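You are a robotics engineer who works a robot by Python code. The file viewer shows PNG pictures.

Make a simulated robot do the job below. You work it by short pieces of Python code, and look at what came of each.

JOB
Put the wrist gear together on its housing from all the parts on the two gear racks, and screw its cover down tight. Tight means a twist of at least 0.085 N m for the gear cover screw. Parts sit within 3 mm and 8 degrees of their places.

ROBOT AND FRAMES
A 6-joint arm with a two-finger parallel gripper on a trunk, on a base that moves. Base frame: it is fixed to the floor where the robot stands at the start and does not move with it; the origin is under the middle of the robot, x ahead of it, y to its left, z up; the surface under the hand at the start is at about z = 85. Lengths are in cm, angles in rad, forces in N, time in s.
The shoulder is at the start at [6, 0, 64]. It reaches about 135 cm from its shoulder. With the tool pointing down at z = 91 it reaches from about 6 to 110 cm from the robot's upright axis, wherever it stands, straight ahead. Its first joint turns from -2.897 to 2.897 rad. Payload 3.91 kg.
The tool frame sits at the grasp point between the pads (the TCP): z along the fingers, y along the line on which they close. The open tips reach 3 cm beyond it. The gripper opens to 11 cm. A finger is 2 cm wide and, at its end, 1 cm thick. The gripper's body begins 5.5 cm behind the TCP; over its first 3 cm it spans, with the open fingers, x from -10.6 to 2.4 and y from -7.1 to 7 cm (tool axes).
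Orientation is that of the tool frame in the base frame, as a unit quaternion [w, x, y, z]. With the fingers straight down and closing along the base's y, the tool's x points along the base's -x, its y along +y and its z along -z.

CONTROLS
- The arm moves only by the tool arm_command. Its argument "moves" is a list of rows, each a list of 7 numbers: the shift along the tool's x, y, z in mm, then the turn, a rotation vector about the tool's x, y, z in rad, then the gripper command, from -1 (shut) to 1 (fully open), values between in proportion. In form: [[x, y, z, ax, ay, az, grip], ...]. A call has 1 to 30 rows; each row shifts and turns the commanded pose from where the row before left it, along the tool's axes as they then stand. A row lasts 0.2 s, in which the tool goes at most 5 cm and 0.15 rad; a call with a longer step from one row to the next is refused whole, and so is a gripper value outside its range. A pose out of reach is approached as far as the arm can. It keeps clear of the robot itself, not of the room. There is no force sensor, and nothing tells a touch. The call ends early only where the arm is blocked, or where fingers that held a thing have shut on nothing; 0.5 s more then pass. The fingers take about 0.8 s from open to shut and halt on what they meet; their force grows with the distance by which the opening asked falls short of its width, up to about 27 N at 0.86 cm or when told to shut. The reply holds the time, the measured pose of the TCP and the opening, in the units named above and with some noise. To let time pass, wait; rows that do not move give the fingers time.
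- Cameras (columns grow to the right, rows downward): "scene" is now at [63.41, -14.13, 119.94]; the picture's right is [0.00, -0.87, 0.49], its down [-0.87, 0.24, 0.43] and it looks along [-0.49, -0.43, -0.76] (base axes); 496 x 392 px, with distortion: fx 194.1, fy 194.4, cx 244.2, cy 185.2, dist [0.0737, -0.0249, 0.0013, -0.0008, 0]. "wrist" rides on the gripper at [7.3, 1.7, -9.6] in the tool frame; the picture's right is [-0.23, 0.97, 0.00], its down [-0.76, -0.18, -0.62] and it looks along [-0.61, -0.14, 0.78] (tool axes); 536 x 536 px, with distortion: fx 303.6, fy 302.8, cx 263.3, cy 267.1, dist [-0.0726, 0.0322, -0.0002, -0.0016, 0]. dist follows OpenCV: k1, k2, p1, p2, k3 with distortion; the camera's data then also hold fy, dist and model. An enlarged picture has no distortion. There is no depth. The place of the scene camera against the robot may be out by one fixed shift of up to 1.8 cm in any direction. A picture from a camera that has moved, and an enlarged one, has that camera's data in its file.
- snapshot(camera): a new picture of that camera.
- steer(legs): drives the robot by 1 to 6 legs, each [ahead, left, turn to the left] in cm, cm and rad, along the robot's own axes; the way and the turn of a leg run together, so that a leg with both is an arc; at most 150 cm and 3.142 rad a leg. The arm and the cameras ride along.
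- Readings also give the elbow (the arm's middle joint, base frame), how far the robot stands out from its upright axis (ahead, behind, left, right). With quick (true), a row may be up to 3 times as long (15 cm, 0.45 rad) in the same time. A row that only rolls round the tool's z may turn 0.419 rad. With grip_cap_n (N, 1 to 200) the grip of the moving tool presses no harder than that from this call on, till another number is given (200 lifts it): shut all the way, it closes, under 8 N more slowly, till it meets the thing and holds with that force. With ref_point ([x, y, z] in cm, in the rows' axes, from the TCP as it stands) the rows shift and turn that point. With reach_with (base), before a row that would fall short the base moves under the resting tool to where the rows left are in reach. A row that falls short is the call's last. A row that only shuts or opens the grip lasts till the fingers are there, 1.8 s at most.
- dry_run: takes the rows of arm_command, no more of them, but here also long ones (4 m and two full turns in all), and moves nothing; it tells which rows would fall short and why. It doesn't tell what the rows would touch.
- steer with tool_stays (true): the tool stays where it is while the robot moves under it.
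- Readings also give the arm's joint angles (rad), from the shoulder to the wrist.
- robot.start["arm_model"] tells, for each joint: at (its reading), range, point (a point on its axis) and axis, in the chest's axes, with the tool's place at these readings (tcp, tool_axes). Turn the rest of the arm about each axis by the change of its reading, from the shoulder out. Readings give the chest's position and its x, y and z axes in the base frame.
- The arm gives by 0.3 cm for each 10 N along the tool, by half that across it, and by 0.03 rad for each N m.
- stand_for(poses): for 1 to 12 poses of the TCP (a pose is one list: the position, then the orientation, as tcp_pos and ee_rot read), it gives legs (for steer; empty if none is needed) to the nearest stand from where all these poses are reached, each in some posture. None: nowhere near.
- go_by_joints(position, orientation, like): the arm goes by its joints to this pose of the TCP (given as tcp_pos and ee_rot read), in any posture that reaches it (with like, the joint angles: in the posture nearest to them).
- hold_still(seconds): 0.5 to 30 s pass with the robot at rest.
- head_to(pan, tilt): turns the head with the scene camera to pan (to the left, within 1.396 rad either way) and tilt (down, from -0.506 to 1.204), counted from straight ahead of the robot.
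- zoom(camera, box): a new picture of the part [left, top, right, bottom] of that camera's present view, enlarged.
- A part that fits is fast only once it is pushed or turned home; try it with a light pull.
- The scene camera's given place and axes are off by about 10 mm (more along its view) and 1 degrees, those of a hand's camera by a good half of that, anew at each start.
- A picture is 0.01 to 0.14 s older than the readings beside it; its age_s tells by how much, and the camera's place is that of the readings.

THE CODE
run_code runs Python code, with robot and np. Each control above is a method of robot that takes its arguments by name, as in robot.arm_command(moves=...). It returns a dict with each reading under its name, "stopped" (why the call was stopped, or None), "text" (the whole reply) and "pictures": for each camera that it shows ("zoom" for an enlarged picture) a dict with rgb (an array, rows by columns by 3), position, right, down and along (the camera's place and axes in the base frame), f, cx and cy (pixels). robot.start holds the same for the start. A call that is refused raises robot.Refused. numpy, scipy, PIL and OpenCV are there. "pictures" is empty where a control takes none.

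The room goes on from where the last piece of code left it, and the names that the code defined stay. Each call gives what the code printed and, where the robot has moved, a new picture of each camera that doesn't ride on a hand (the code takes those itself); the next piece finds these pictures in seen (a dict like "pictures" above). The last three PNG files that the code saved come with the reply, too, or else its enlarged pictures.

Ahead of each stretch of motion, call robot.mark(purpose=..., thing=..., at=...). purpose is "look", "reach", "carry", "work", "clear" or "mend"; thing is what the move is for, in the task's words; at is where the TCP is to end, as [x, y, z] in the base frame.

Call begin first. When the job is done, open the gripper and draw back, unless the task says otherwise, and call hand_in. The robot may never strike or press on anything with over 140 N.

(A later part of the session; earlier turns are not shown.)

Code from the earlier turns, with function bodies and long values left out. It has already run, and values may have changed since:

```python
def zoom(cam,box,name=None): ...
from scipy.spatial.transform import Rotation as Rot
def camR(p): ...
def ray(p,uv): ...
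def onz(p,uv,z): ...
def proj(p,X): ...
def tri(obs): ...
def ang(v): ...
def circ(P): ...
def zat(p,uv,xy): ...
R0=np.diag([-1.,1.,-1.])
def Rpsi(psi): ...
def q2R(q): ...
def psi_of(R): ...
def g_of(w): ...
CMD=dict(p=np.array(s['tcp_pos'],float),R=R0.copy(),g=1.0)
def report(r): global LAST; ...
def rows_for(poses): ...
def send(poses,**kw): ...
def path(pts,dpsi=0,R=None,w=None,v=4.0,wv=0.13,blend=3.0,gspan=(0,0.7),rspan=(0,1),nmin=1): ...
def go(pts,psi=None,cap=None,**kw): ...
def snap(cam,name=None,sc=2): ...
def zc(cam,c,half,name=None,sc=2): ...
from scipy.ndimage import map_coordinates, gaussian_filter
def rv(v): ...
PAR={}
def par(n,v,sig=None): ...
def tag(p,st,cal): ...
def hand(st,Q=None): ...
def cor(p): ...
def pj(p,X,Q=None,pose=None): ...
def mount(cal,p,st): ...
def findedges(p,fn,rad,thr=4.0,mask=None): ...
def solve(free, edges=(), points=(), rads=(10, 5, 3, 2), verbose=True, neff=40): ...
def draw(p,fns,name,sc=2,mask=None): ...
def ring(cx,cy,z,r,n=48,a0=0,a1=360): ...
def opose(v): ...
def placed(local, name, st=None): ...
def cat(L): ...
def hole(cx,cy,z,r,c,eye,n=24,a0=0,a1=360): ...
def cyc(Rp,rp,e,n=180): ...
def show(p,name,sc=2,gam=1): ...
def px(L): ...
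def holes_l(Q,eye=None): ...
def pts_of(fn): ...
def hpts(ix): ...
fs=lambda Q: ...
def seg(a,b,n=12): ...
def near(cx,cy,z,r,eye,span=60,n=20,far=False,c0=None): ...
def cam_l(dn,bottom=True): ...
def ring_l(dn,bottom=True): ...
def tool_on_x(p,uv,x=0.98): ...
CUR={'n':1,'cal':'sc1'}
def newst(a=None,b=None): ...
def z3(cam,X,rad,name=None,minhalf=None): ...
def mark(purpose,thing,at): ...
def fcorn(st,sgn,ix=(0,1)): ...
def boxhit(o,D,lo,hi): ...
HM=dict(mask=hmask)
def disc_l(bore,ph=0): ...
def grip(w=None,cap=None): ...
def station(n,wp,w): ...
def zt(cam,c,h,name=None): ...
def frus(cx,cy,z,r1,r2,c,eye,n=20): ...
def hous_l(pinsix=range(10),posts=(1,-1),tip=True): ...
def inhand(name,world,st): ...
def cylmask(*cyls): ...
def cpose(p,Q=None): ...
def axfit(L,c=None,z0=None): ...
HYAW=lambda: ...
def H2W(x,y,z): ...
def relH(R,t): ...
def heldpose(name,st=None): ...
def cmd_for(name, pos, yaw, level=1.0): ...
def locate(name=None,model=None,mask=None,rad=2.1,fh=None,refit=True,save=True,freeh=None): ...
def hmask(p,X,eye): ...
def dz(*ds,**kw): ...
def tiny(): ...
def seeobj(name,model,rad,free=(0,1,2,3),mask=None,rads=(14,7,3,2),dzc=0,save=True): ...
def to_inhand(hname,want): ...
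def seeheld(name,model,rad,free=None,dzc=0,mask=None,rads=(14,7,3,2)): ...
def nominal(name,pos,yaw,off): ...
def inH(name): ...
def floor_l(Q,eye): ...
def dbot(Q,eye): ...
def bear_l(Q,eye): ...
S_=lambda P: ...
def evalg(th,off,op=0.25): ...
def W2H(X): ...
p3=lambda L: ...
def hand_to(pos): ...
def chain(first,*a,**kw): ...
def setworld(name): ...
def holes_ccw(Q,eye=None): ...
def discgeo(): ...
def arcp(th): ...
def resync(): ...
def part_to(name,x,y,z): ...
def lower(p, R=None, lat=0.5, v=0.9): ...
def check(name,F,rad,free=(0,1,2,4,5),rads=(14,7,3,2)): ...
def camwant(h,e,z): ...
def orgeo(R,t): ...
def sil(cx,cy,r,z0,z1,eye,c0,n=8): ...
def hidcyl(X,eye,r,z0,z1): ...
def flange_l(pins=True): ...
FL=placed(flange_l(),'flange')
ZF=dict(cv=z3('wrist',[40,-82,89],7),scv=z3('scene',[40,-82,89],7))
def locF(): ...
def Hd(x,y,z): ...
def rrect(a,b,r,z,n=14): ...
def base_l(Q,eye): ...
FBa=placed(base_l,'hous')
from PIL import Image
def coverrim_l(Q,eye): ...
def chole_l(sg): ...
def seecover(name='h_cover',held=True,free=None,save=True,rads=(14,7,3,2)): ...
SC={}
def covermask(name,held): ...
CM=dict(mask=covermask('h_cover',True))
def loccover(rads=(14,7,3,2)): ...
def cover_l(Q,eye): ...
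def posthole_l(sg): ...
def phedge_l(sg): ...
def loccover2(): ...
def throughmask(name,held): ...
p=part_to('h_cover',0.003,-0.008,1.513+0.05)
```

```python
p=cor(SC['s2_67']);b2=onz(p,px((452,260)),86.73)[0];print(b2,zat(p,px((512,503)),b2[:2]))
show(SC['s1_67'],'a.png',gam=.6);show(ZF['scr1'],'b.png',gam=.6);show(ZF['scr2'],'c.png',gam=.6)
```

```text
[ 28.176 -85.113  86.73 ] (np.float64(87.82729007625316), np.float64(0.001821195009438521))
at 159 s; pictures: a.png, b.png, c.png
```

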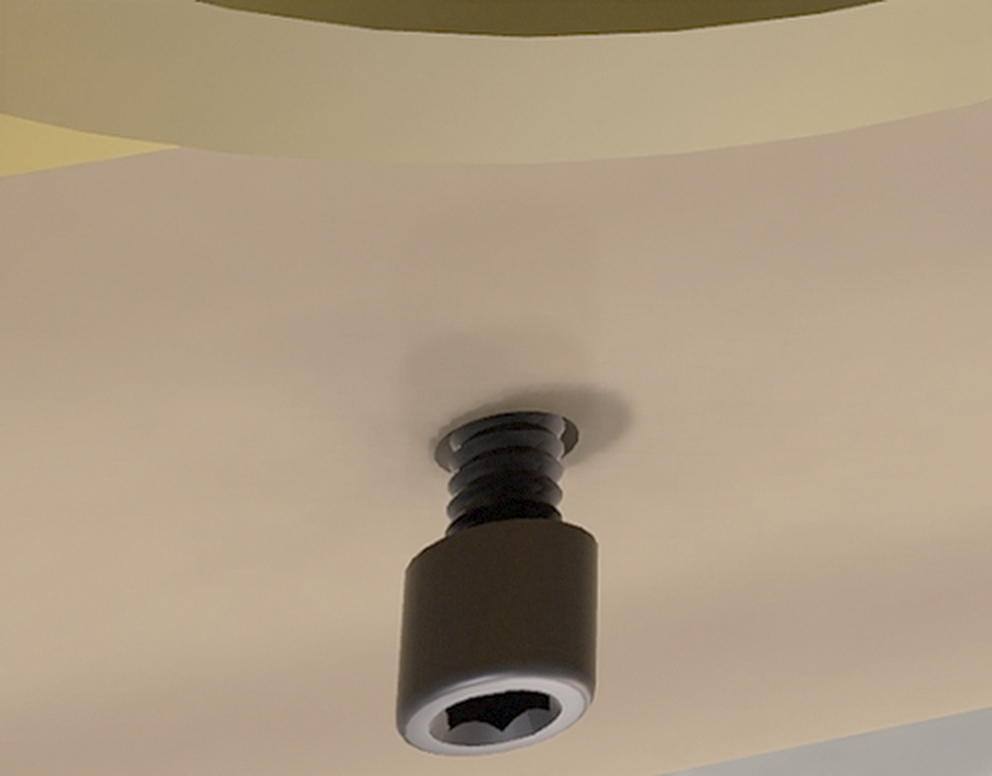

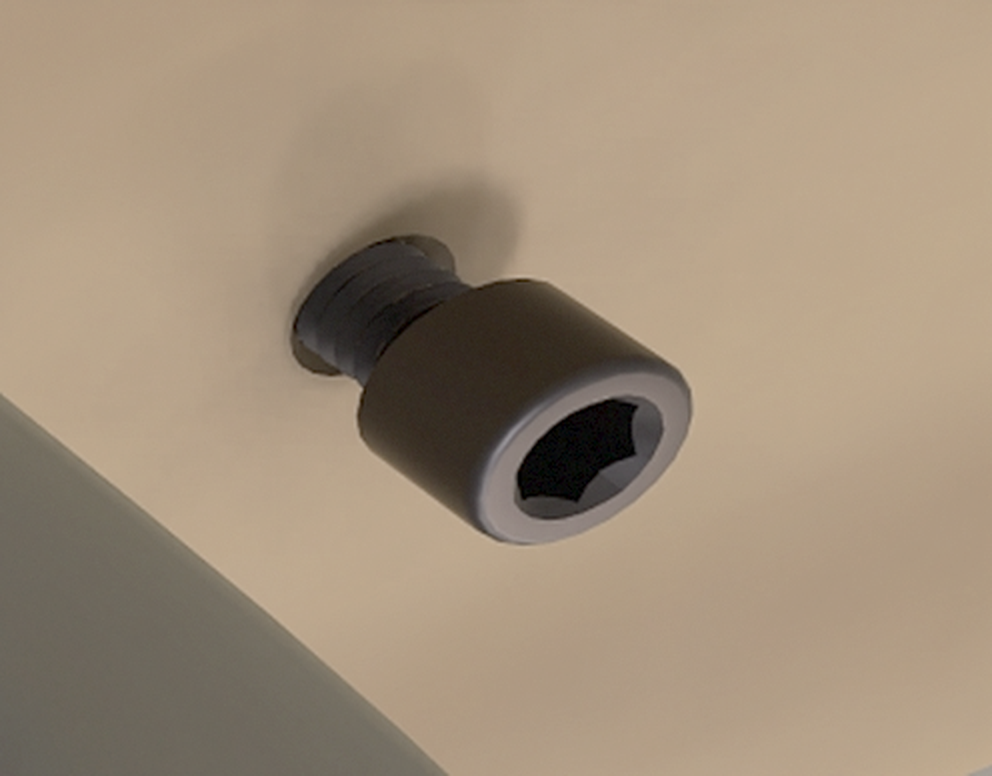

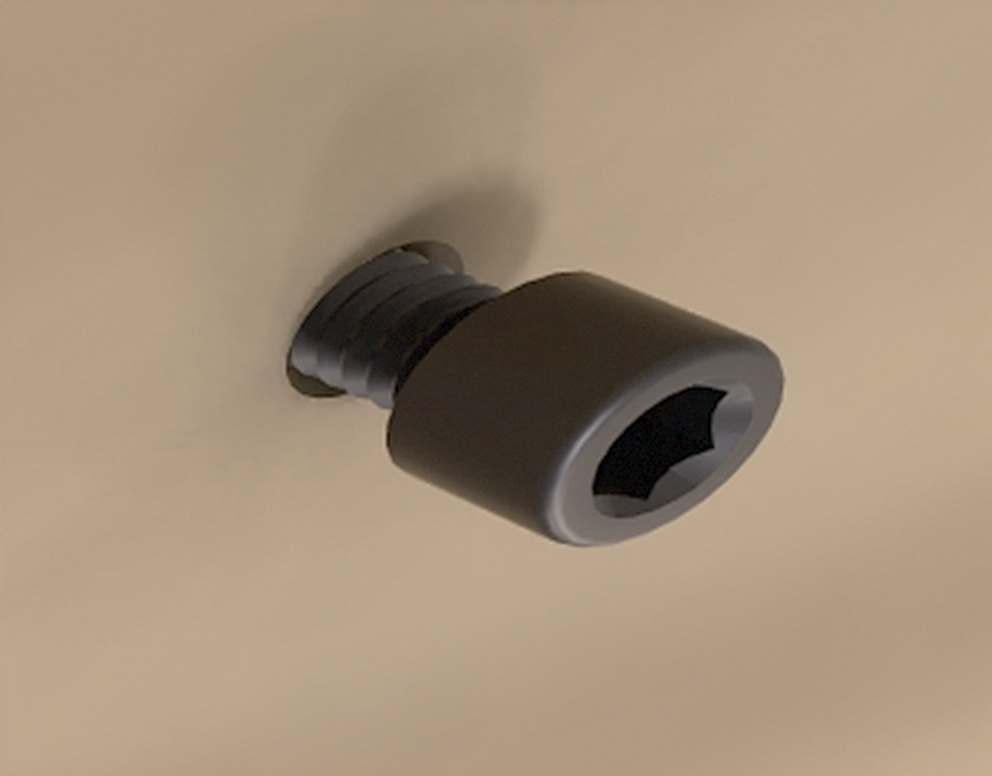

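```python
A1,A2,B1,B2=cor(SC['s1_67']),cor(SC['s2_67']),cor(ZF['scr1']),cor(ZF['scr2'])
t1=tri([(A1,px((496,718))),(B1,px((588,458)))]);f1=tri([(A1,px((507,445))),(B1,px((373,305)))])
t2=tri([(A2,px((513,504))),(B2,px((673,452)))]);f2=tri([(A2,px((452,261))),(B2,px((375,318)))])
print(t1,f1,t2,f2)
print(np.linalg.norm(onz(A1,px((396,735)),t1[0][2])-onz(A1,px((596,700)),t1[0][2])))
```

```text
(array([ 29.333, -79.759,  87.856]), [0.013, 0.013]) (array([ 29.339, -79.757,  86.76 ]), [0.014, 0.014]) (array([ 28.137, -85.122,  87.838]), [0.018, 0.018]) (array([ 28.174, -85.116,  86.746]), [0.012, 0.012])
0.9727047547602456
at 159 s; pictures: none, as the robot has not moved
```

```python
p=part_to('h_cover',0.005,-0.012,1.516+0.04);print(p-CMD['p'])
send([(p,CMD['R'],CMD['g'])])
mark('clear','cover',p);grip(6.4)
R_,t_=heldpose('h_cover');par('cover',[*H2W(0,0,1.51),HYAW(),0,0])
CM=dict(mask=covermask('cover',False));TM=dict(mask=throughmask('cover',False))
def loccover3(save=True):
    n=CUR['n'];zb=z3('wrist',H2W(0,6,-5.4),10)
    E=[(zb,FBa,CM),(CUR['wrist'],FBa,CM)]
    for sx in (1,-1): E.append((z3('wrist',H2W(sx*8.76,5.74,-5.4),2.2),FBa,CM))
    c=PAR['flange'][:3];a=z3('wrist',c,2.6);b=z3('scene',c,2.6);Ef=[(a,FL,CM),(b,FL,CM)]
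    solve([('st%d'%n,[0,1,2])],Ef,rads=(14,7,3),verbose=False)
    Ec=seecover('cover',held=False,save=False)
    Ep=[(z3('wrist',H2W(sg*6.42,0,1.3),.6),placed(phedge_l(sg),'hous'),TM) for sg in (1,-1)]
    solve(['st%d'%n,('flange',[0,1,3]),'cover'],E+Ep+Ef+Ec,rads=(6,4,3,2))
    R,t=hand(n);print('hand',t,'-cmd',t-CMD['p']);inH('cover');inH('flange')
    ims=[]
    for a,F,_ in Ep:
        a2=dict(a);a2['rgb']=(255*(a['rgb']/255.)**.45).astype(np.uint8)
        draw(a2,[F],'a.png',sc=4,mask=TM['mask']);ims.append(np.array(Image.open('a.png'))[700:1450,700:1450])
    Image.fromarray(np.hstack(ims)).save('a.png')
newst();loccover3()
```

```text
[-0.01   0.067  0.04 ]
t 159.7 tcp [ 41.97 -48.02  95.99] psi -12.52 w 5.35 err [ 0.172 -0.09   0.093] rot err [ 0.     0.004 -0.   ] stopped None j [0.929, 0.009, 0.0, 1.765, -0.002, 1.368, -0.71]
t 160.4 tcp [ 41.96 -47.83  95.94] psi -12.52 w 6.45 err [0.162 0.1   0.043] rot err [ 0.002 -0.002 -0.   ] stopped None j [0.93, 0.007, 0.0, 1.768, 0.003, 1.363, -0.712]
station 73 hand [ 41.896 -47.848  96.045] -cmd [0.098 0.081 0.148] rot-cmd [ 0.7 -2.6  0.5]
cover [ 41.8637 -47.7603  92.6515  77.8349  -0.0001  -0.0009] +- [0.001 0.001 0.001 0.008 0.    0.001]
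edges [(48, 0.82), (43, 0.58), (97, 0.39), (51, 0.11), (55, 0.16), (40, 0.22), (103, 0.67), (27, 0.57)]
st73 [ 0.0271  0.1093 -0.0995 -0.0003 -0.0011 -0.0013] +- [0.006 0.008 0.002 0.    0.    0.   ]
flange [ 41.8383 -47.762   94.8595 176.4348   0.0013   0.0021] +- [0.003 0.004 0.06 ]
cover [ 41.865  -47.7652  92.6505  77.758   -0.0006  -0.002 ] +- [0.002 0.003 0.002 0.012 0.    0.001]
edges [(178, 0.37), (161, 0.3), (32, 0.54), (32, 0.57), (23, 0.05), (160, 0.27), (171, 0.29), (48, 0.85), (45, 0.54), (97, 0.39), (51, 0.1), (55, 0.17), (40, 0.19), (103, 0.66), (27, 0.58)]
hand [ 41.93  -47.751  95.954] -cmd [0.132 0.179 0.058]
cover in housing [-0.038 -0.03   1.516 -0.019 -2.096  0.185]
flange in housing [-0.04  -0.003  3.725 98.658  2.326 -0.856]
at 160 s; pictures: scene, a.png
```

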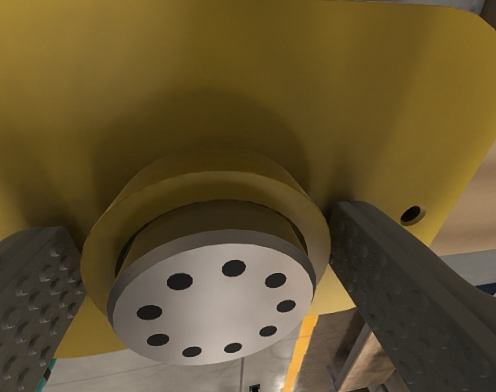

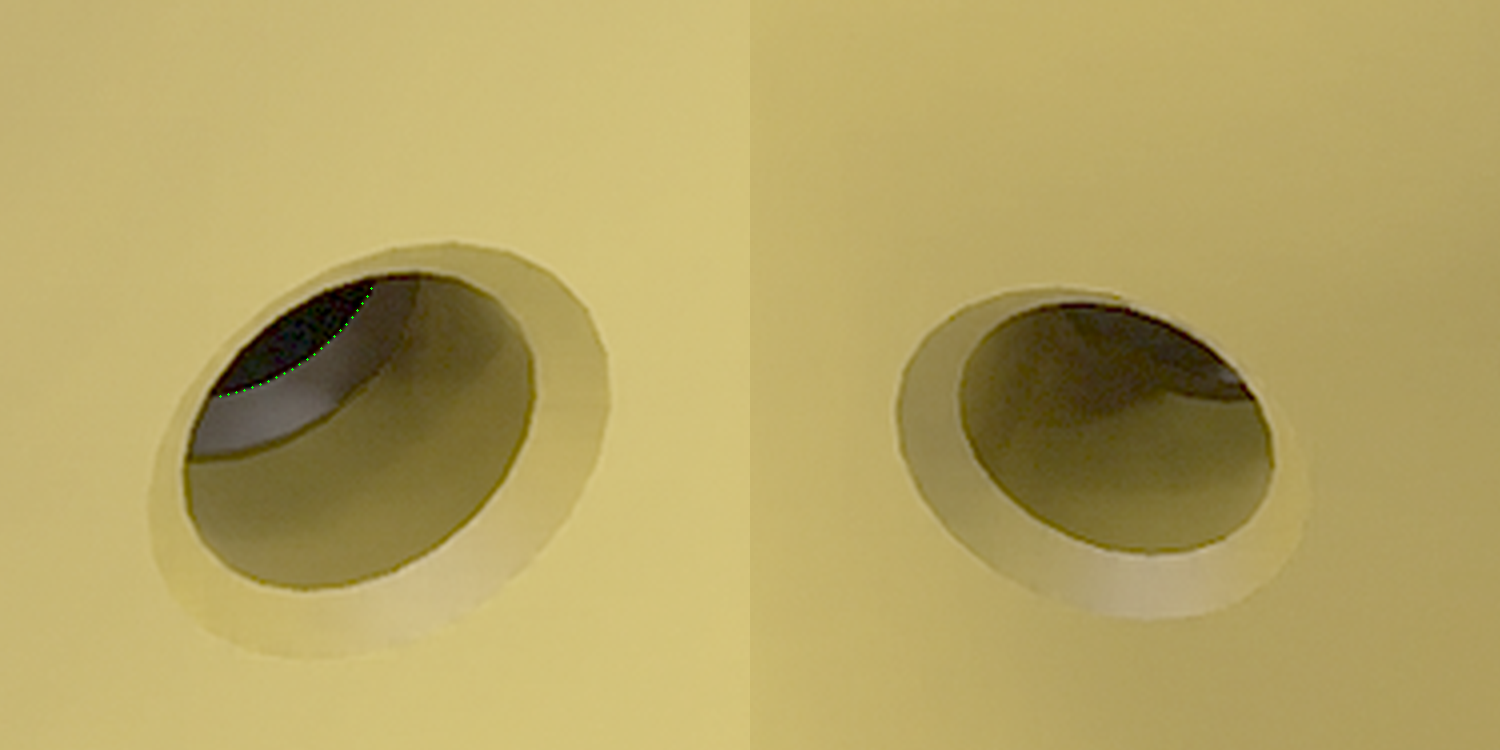

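```python
par('scr1',[29.335,-79.758,87.85,0,0,0]);par('scr2',[28.15,-85.12,87.84,0,0,0])
c=CMD['p'].copy();off=np.array([.1,.2,.05]);p=PAR['scr1'][:3]+[0,0,4.0]-off
mark('reach','first cover screw',p-[0,0,1.55])
go([c+[0,0,4.6],[c[0]-4,c[1]-11,c[2]+4.6],p+[0,0,3.5],p],psi=50,w=2.2,v=4,blend=2.0,gspan=(.2,.7),rspan=(.1,.9))
newst()
a=z3('wrist',PAR['scr1'][:3],1);b=z3('scene',PAR['scr1'][:3],1);show(a,'a.png',gam=.6);show(b,'b.png',gam=.6);show(CUR['wrist'],'c.png')
```

```text
t 163.8 tcp [ 29.36 -79.95  91.81] psi 50.05 w 2.24 err [0.125 0.008 0.01 ] rot err [ 0.001 -0.002  0.001] stopped None j [1.288, 0.414, 0.0, 1.307, 0.005, 1.419, -2.161]
station 74 hand [ 29.461 -79.861  91.947] -cmd [0.226 0.097 0.147] rot-cmd [ 4.5 -1.1  1. ]
at 164 s; pictures: scene, a.png, b.png, c.png
```

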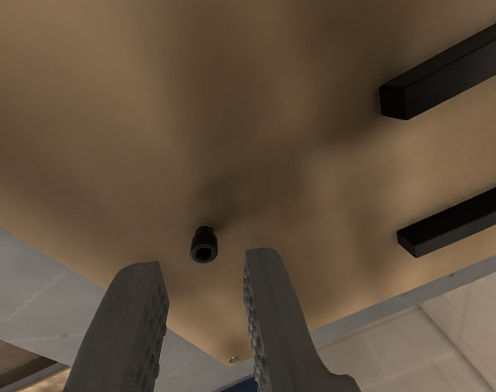

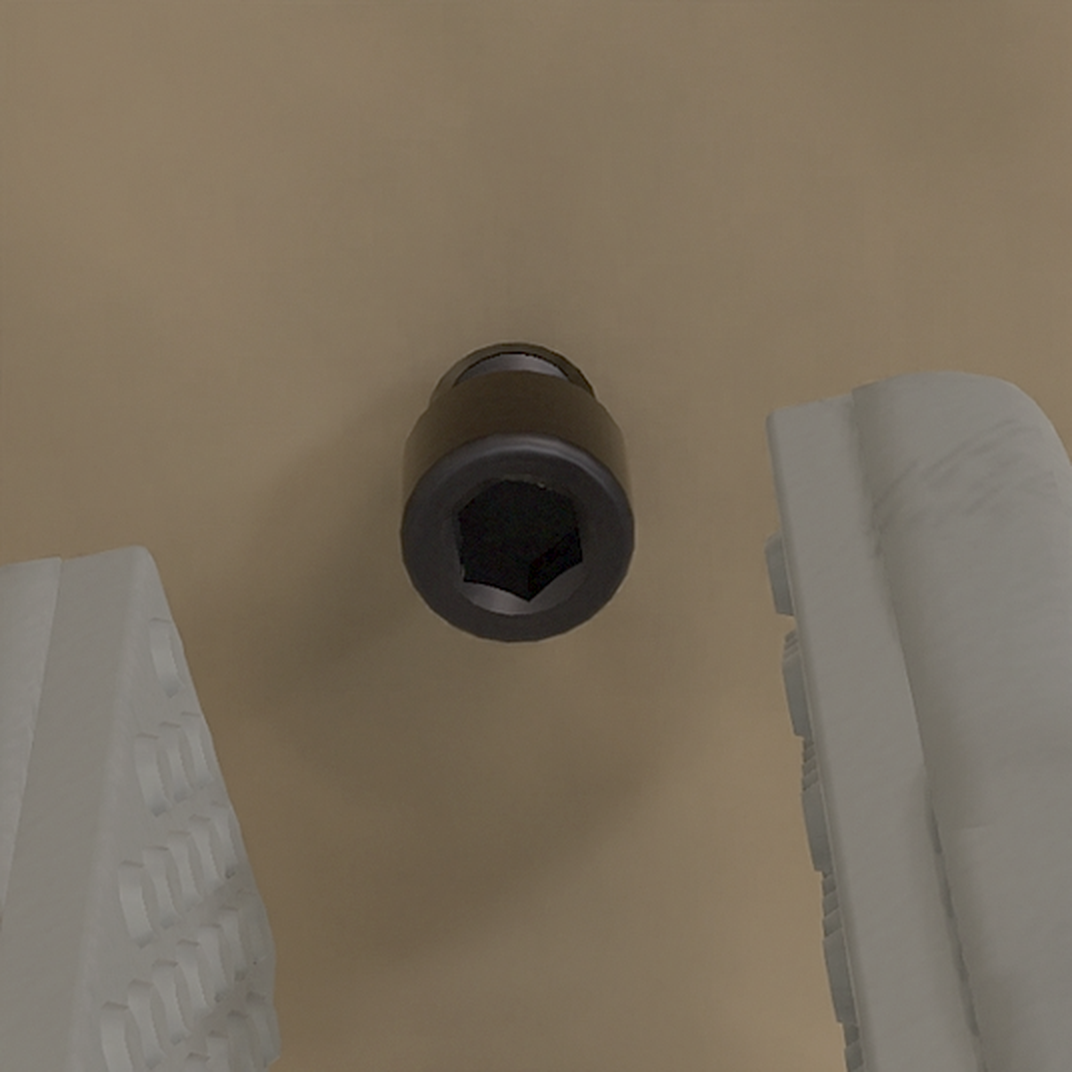

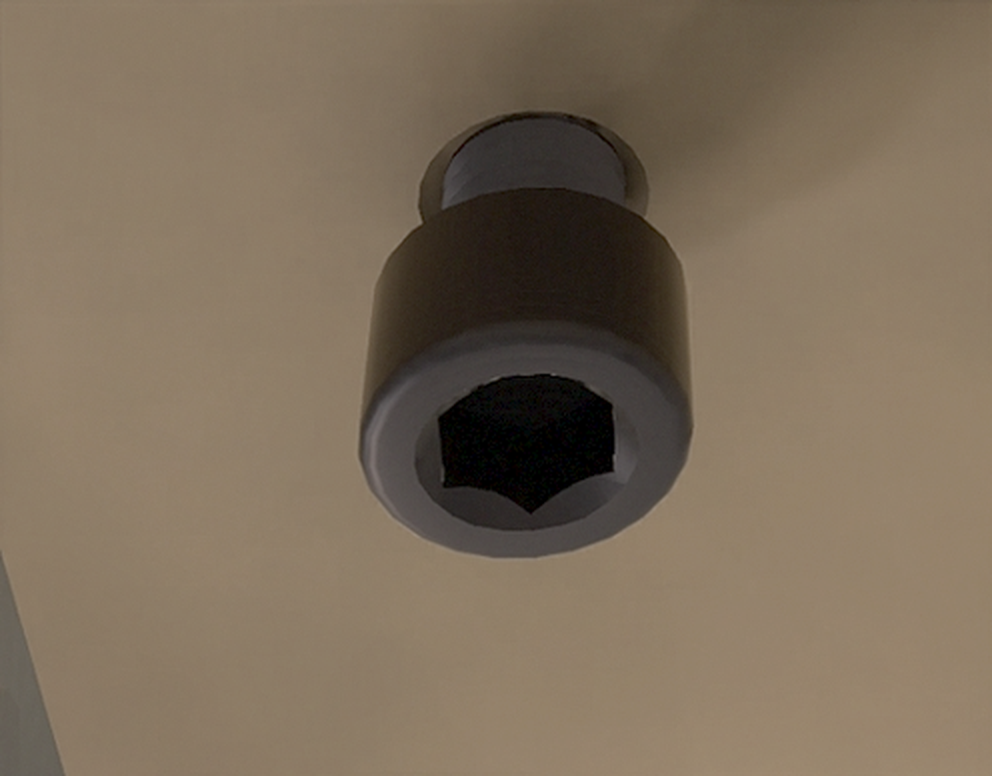

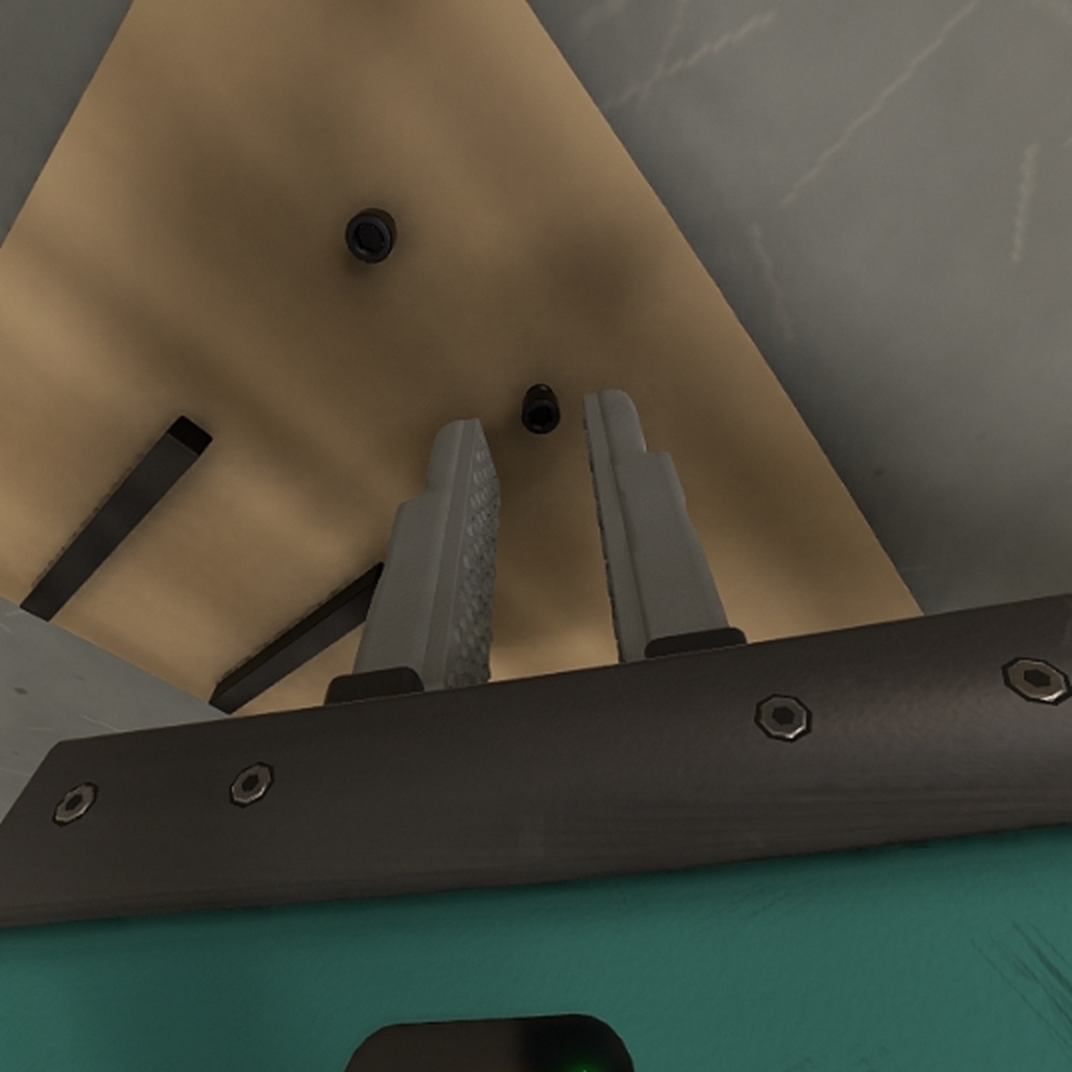

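```python
par('dsc',[.45,.6,.235,.31,1.0])
def hexpts(Q,aa):
    Rr,h,ap,rc,k=Q['dsc'];d=(aa+np.pi/6)%(np.pi/3)-np.pi/6;r=ap/np.cos(d);return np.c_[r*np.cos(aa),r*np.sin(aa),-(rc-r)*k]
def head_l(Q,eye):
    Rr,h,ap,rc,k=Q['dsc']
    return cat([near(0,0,-.018,Rr-.012,eye,span=80,n=30,far=True),near(0,0,-h,Rr,eye,span=75,n=24)]+sil(0,0,Rr,-h,-.05,eye,np.zeros(2)))
def hex_l(Q,eye):
    aa=np.radians(np.concatenate([60*k+np.linspace(-24,24,9) for k in range(6)]));a0=np.arctan2(eye[1],eye[0])
    aa=aa[np.cos(aa-a0)<.45];X=hexpts(Q,aa);T=hexpts(Q,aa+1e-4)-X;return X,T/np.linalg.norm(T,axis=1,keepdims=True)
def screw_l(Q,eye): return cat([head_l(Q,eye),hex_l(Q,eye)])
def hexscan(name,pics,st=None,mask=None):
    # yaw (mod 60) at which the hex outline parts dark inside from lighter outside best
    sc=[];y0=PAR[name][3];ys=np.arange(-30,30,1.5)
    for y in ys:
        PAR[name][3]=y0+y;R,t=placed(None,name,st).pose(PAR);s=0
        for p in pics:
            if 'sm' not in p: p['sm']=gaussian_filter(np.sqrt(p['rgb'].astype(float)+4)*16,(0.8,0.8,0))
            eye=cpose(p)[1];X,T=hex_l(PAR,R.T@(eye-t));g=p['sm'].mean(2);v=[]
            for f in (.95,1.05):
                Xw=(X*[f,f,1])@R.T+t;u=pj(p,Xw);v.append(map_coordinates(g,[u[:,1],u[:,0]],order=1,mode='nearest'))
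            ok=hmask(p,Xw,eye);s+=(v[1]-v[0])[ok].mean() if ok.any() else 0
        sc.append(s)
    PAR[name][3]=y0+ys[int(np.argmax(sc))];return round(max(sc),1),round(min(sc),1)
Fh=placed(head_l,'scr1');Fs=placed(screw_l,'scr1')
solve([('scr1',[0,1,2])],[(a,Fh,HM),(b,Fh,HM)],rads=(30,20,10))
solve([('scr1',[0,1,2]),('dsc',[0,1])],[(a,Fh,HM),(b,Fh,HM)],rads=(10,5,3))
print(hexscan('scr1',[a,b]))
solve([('scr1',[0,1,2,3]),('dsc',[0,1,2,3,4])],[(a,Fs,HM),(b,Fs,HM)],rads=(5,3,2))
def bright(p,g=.55):
    q=dict(p);q['rgb']=(255*(p['rgb']/255.)**g).astype(np.uint8);return q
draw(bright(a),[Fs],'a.png');draw(bright(b),[Fs],'b.png');inhand('h_scr1','scr1',CUR['n']);print(PAR['h_scr1'])
SC['s2_74']=z3('wrist',PAR['scr2'][:3],1)
```

```text
scr1 [ 29.3366 -79.825   87.9255   0.       0.       0.    ] +- [0.001 0.001 0.002]
edges [(69, 3.7), (65, 3.14)]
scr1 [ 29.3458 -79.844   87.8803   0.       0.       0.    ] +- [0.001 0.001 0.002]
dsc [0.4895 0.4904 0.235  0.31   1.    ] +- [0.001 0.003]
edges [(52, 0.32), (55, 0.14)]
(np.float64(14.5), np.float64(6.9))
scr1 [ 29.3461 -79.8441  87.8804  -9.415    0.       0.    ] +- [0.001 0.001 0.002 1.9  ]
dsc [ 0.4903  0.4906  0.2541  0.2479 -3.1887] +- [0.001 0.003 0.002 0.004 0.449]
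edges [(75, 0.33), (58, 0.15)]
[ -0.078   0.09   -4.067 -59.475  -0.002   0.004]
at 164 s; pictures: a.png, b.png
```

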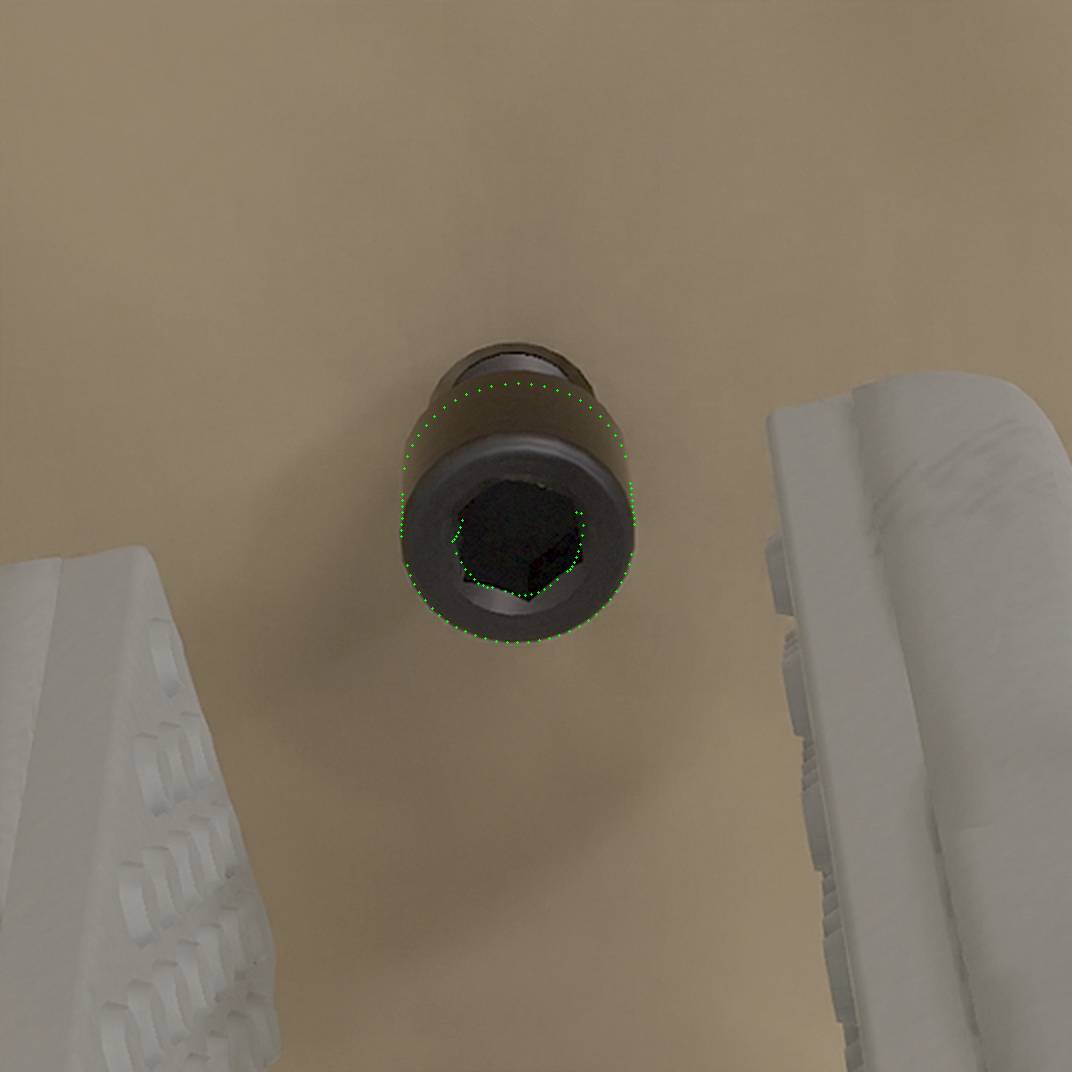

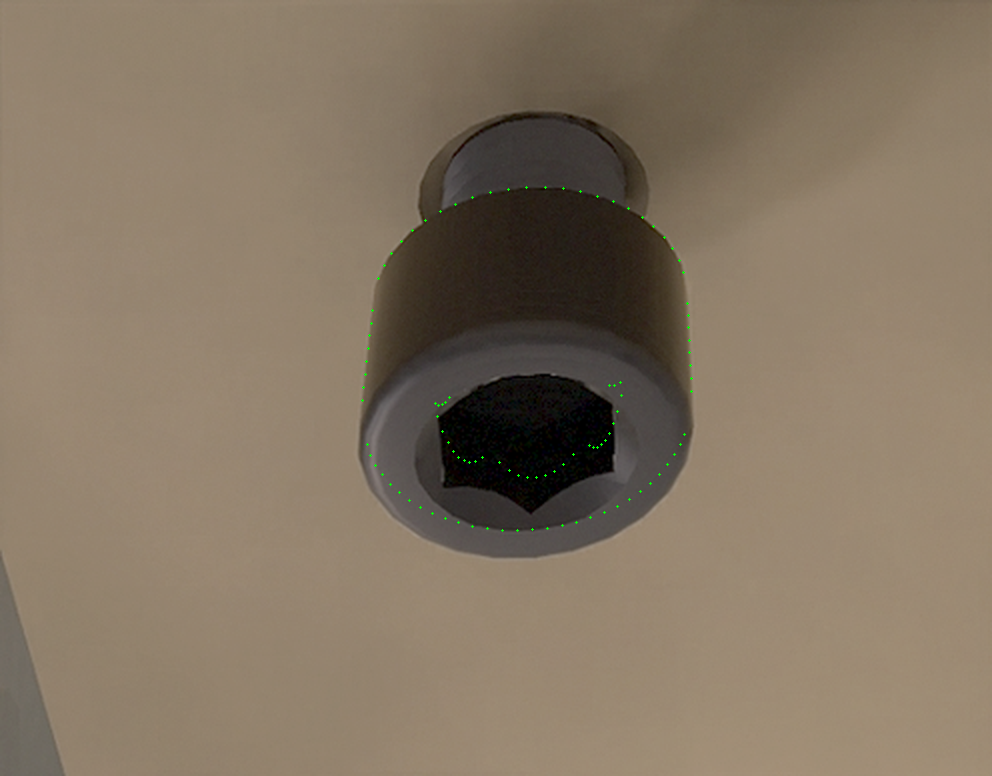

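```python
X,e=tri([(cor(a),px((518,543))),(cor(b),px((526,453)))]);print(X,e)
par('dsc',[.495,.6,.26,.335,1.0]);par('scr1',[*X,0,0,0])
solve([('scr1',[0,1,2]),('dsc',[0,1])],[(a,Fh,HM),(b,Fh,HM)],rads=(8,5,3))
print(hexscan('scr1',[a,b]),PAR['scr1'])
solve([('scr1',[0,1,2,3]),('dsc',[0,1,2,3,4])],[(a,Fs,HM),(b,Fs,HM)],rads=(5,3,2))
draw(bright(a),[Fs],'a.png');draw(bright(b),[Fs],'b.png');inhand('h_scr1','scr1',CUR['n']);print(PAR['h_scr1'])
```

```text
[ 29.313 -79.873  87.953] [0.0, 0.0]
scr1 [ 29.3158 -79.8725  87.9483   0.       0.       0.    ] +- [0.001 0.001 0.002]
dsc [0.4917 0.6027 0.26   0.335  1.    ] +- [0.001 0.003]
edges [(70, 0.19), (70, 0.1)]
(np.float64(59.4), np.float64(26.2)) [ 29.316 -79.873  87.948  16.5     0.      0.   ]
scr1 [ 29.3163 -79.8725  87.9485  17.9343   0.       0.    ] +- [0.001 0.001 0.002 0.504]
dsc [0.4917 0.6026 0.2561 0.32   0.9458] +- [0.001 0.004 0.001 0.011 0.182]
edges [(102, 0.19), (105, 0.12)]
[ -0.119   0.095  -3.999 -32.126  -0.002   0.004]
at 164 s; pictures: a.png, b.png
```

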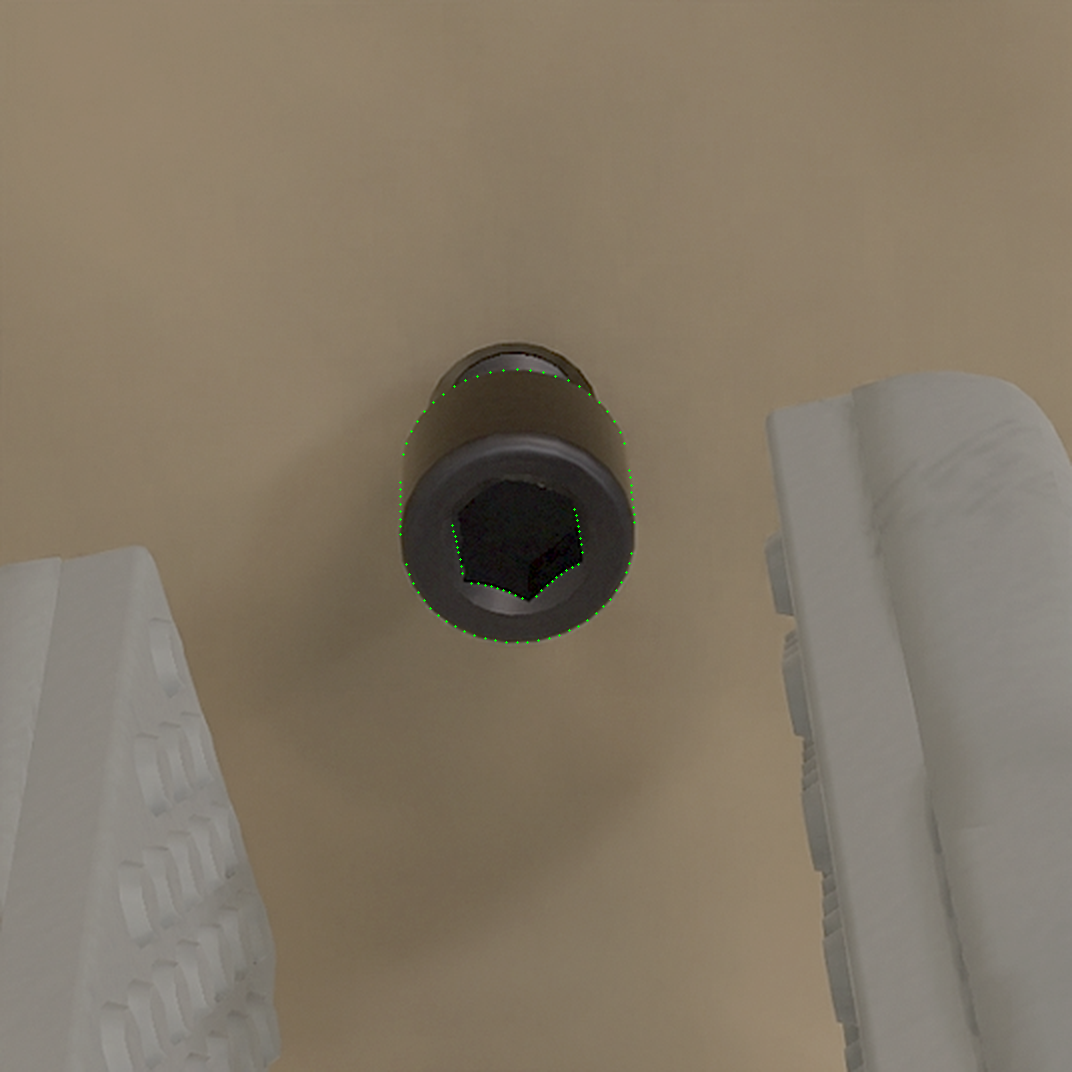

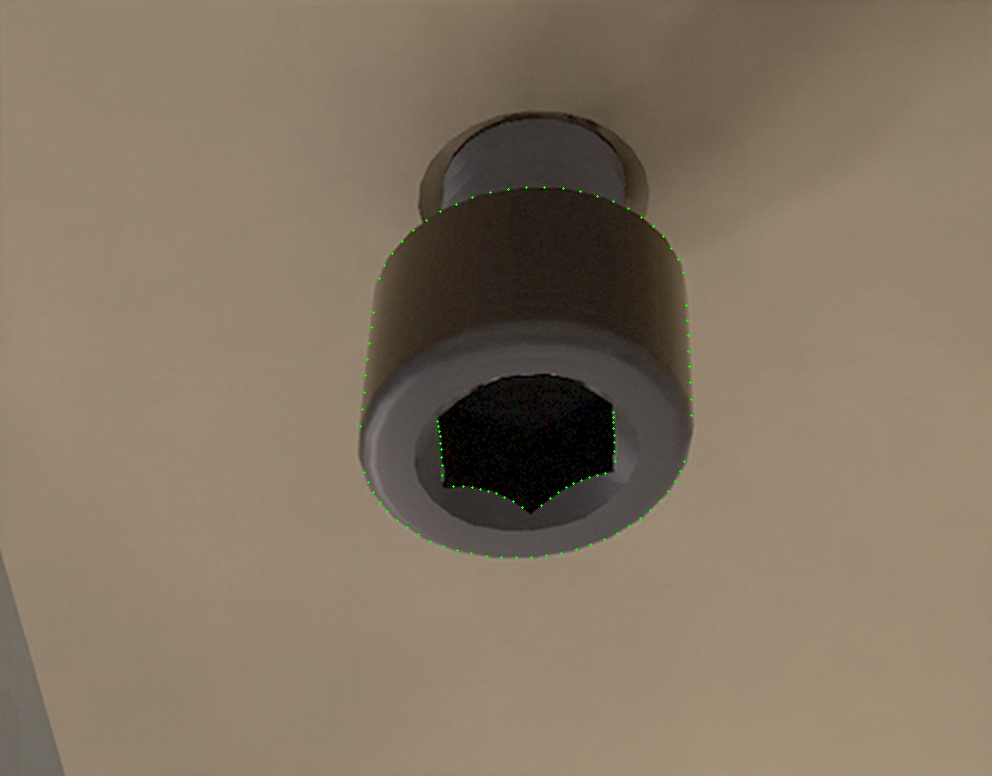

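```python
def gridscrew(name,pics,st=None,rng=.24,step=.04,zr=None):
    # coarse search of the head's place: the socket is dark, the ring round it lighter, edges strong
    v0=PAR[name].copy();best=[];g=np.arange(-rng,rng+1e-6,step);gz=g if zr is None else np.arange(-zr,zr+1e-6,step)
    D=np.stack(np.meshgrid(g,g,gz,indexing='ij'),-1).reshape(-1,3);R,t=placed(None,name,st).pose(PAR)
    Rf=np.eye(3) if st is None else hand(st)[0]@R0;S=np.zeros(len(D))
    for p in pics:
        L=gaussian_filter(np.log(p['rgb'].astype(float)+12),(2,2,0));eye=cpose(p)[1];e=R.T@(eye-t)
        def sm(Xl):
            Xw=Xl@R.T+t;u=pj(p,(Xw[None]+(D@Rf.T)[:,None]).reshape(-1,3))
            return np.stack([map_coordinates(L[...,c],[u[:,1],u[:,0]],order=1,mode='nearest') for c in range(3)],-1).reshape(len(D),len(Xl),3)
        S+=(sm(ring(0,0,0,.35,18)[0])-sm(ring(0,0,-.04,.23,18)[0])).mean((1,2))
        S+=np.linalg.norm(sm(near(0,0,0,.52,e,span=70,n=10,far=True)[0])-sm(near(0,0,0,.43,e,span=70,n=10,far=True)[0]),axis=2).mean(1)*.5
    PAR[name][:3]=v0[:3]+D[np.argmax(S)];return D[np.argmax(S)]
def seescrew(name,held=False,free=(0,1,2,3),mask=None,save=True,zr=None,rng=.24,model=None):
    n=CUR['n'];st=n if held else None;mask=mask or HM;Fh=placed(head_l,name,st);Fs=placed(model or screw_l,name,st);c=Fs.pose(PAR)[1]-[0,0,.5]
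    a=z3('wrist',c,1.1);b=z3('scene',c,1.3);d=gridscrew(name,[a,b],st,zr=zr,rng=rng)
    solve([(name,[0,1,2])],[(a,Fh,mask),(b,Fh,mask)],rads=(6,4,3),verbose=False);h=hexscan(name,[a,b],st);print('grid',d,'hex',h)
    E=[(a,Fs,mask),(b,Fs,mask)];solve([(name,list(free))],E,rads=(4,3,2))
    if not held: inhand('h_'+name,name,n);print('in hand',PAR['h_'+name])
    if save: draw(bright(a),[Fs],'a.png',mask=mask['mask']);draw(bright(b),[Fs],'b.png',mask=mask['mask'])
    return E
p=to_inhand('h_scr1',[0,0,-2.52]);print(p-CMD['p']);lower(p,v=1.2)
newst();E=seescrew('scr1')
```

```text
[-0.147 -0.023 -1.479]
t 164.8 tcp [ 29.15 -80.07  90.43] psi 49.90 w 2.24 err [ 0.062 -0.089  0.109] rot err [ 0.005 -0.002 -0.002] stopped None j [1.292, 0.415, 0.0, 1.332, 0.005, 1.393, -2.164]
station 75 hand [ 29.125 -79.736  90.401] -cmd [0.037 0.245 0.079] rot-cmd [ 2.5 -3.2  0.1]
grid [-0.16  0.08 -0.16] hex (np.float64(68.7), np.float64(26.0))
scr1 [ 29.1751 -79.7709  87.7983  17.6743   0.       0.    ] +- [0.001 0.001 0.001 0.415]
edges [(99, 0.3), (105, 0.27)]
in hand [ -0.005  -0.059  -2.602 -32.333   0.001   0.004]
at 165 s; pictures: scene, a.png, b.png
```

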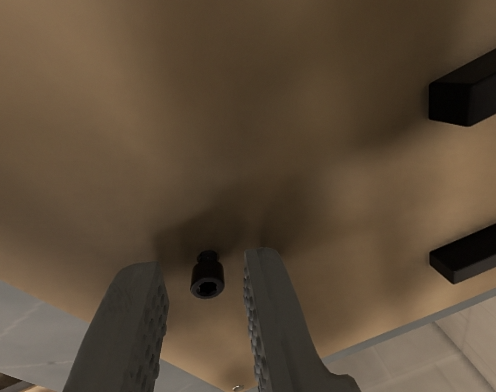

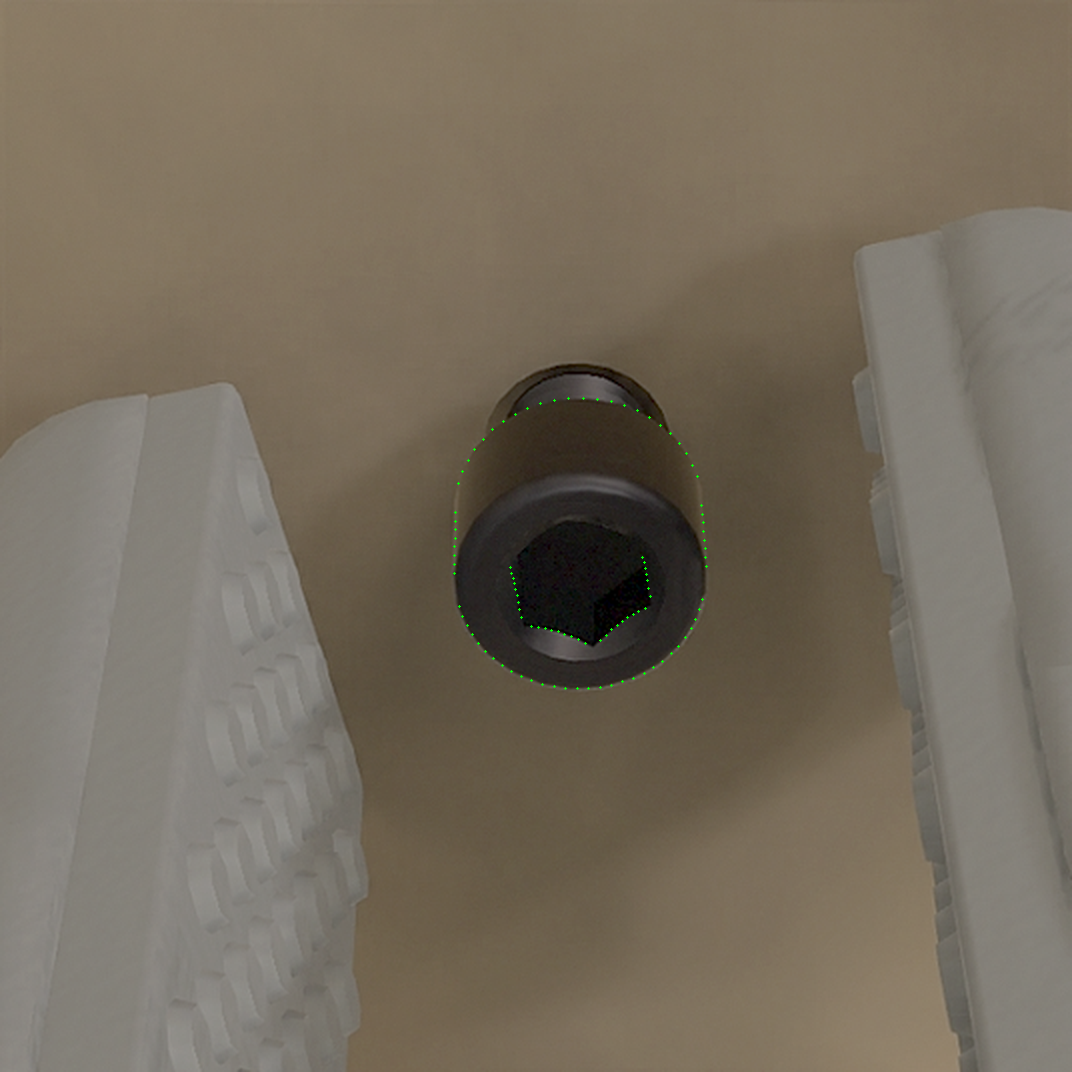

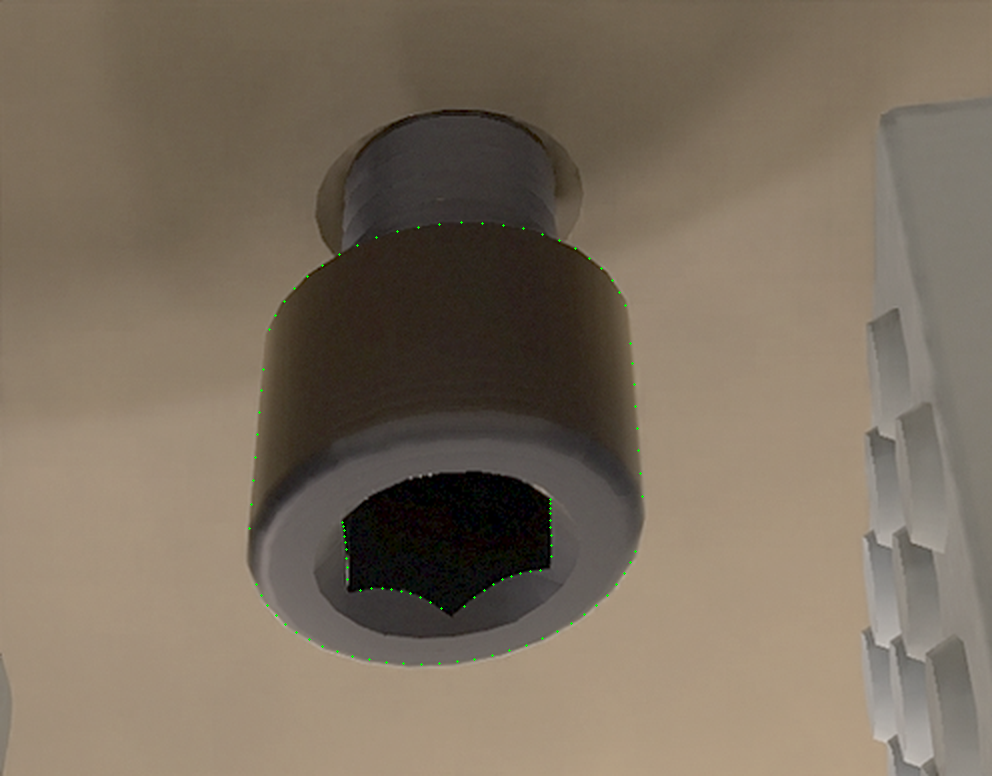

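```python
p=to_inhand('h_scr1',[0,-.01,-2.54]);send([(p,CMD['R'],g_of(1.7)),(p,CMD['R'],-1.0)])
PAR['h_scr1'][:3]=[0,0,-2.5];newst();E=seescrew('h_scr1',True,free=range(6))
```

```text
t 165.8 tcp [ 29.2  -79.9   90.24] psi 49.90 w 0.84 err [ 0.078  0.116 -0.019] rot err [ 0.004 -0.    -0.002] stopped None j [1.29, 0.417, 0.0, 1.33, 0.003, 1.396, -2.162]
station 76 hand [ 29.234 -79.941  90.433] -cmd [0.112 0.075 0.174] rot-cmd [ 5.2  0.1 -0.1]
grid [-0.04  0.    0.  ] hex (np.float64(53.6), np.float64(22.1))
h_scr1 [  0.0051  -0.0008  -2.475  -32.381    0.0007   0.0206] +- [0.001 0.001 0.001 0.325 0.004 0.004]
edges [(39, 0.27), (58, 0.24)]
at 166 s; pictures: scene, a.png, b.png
```

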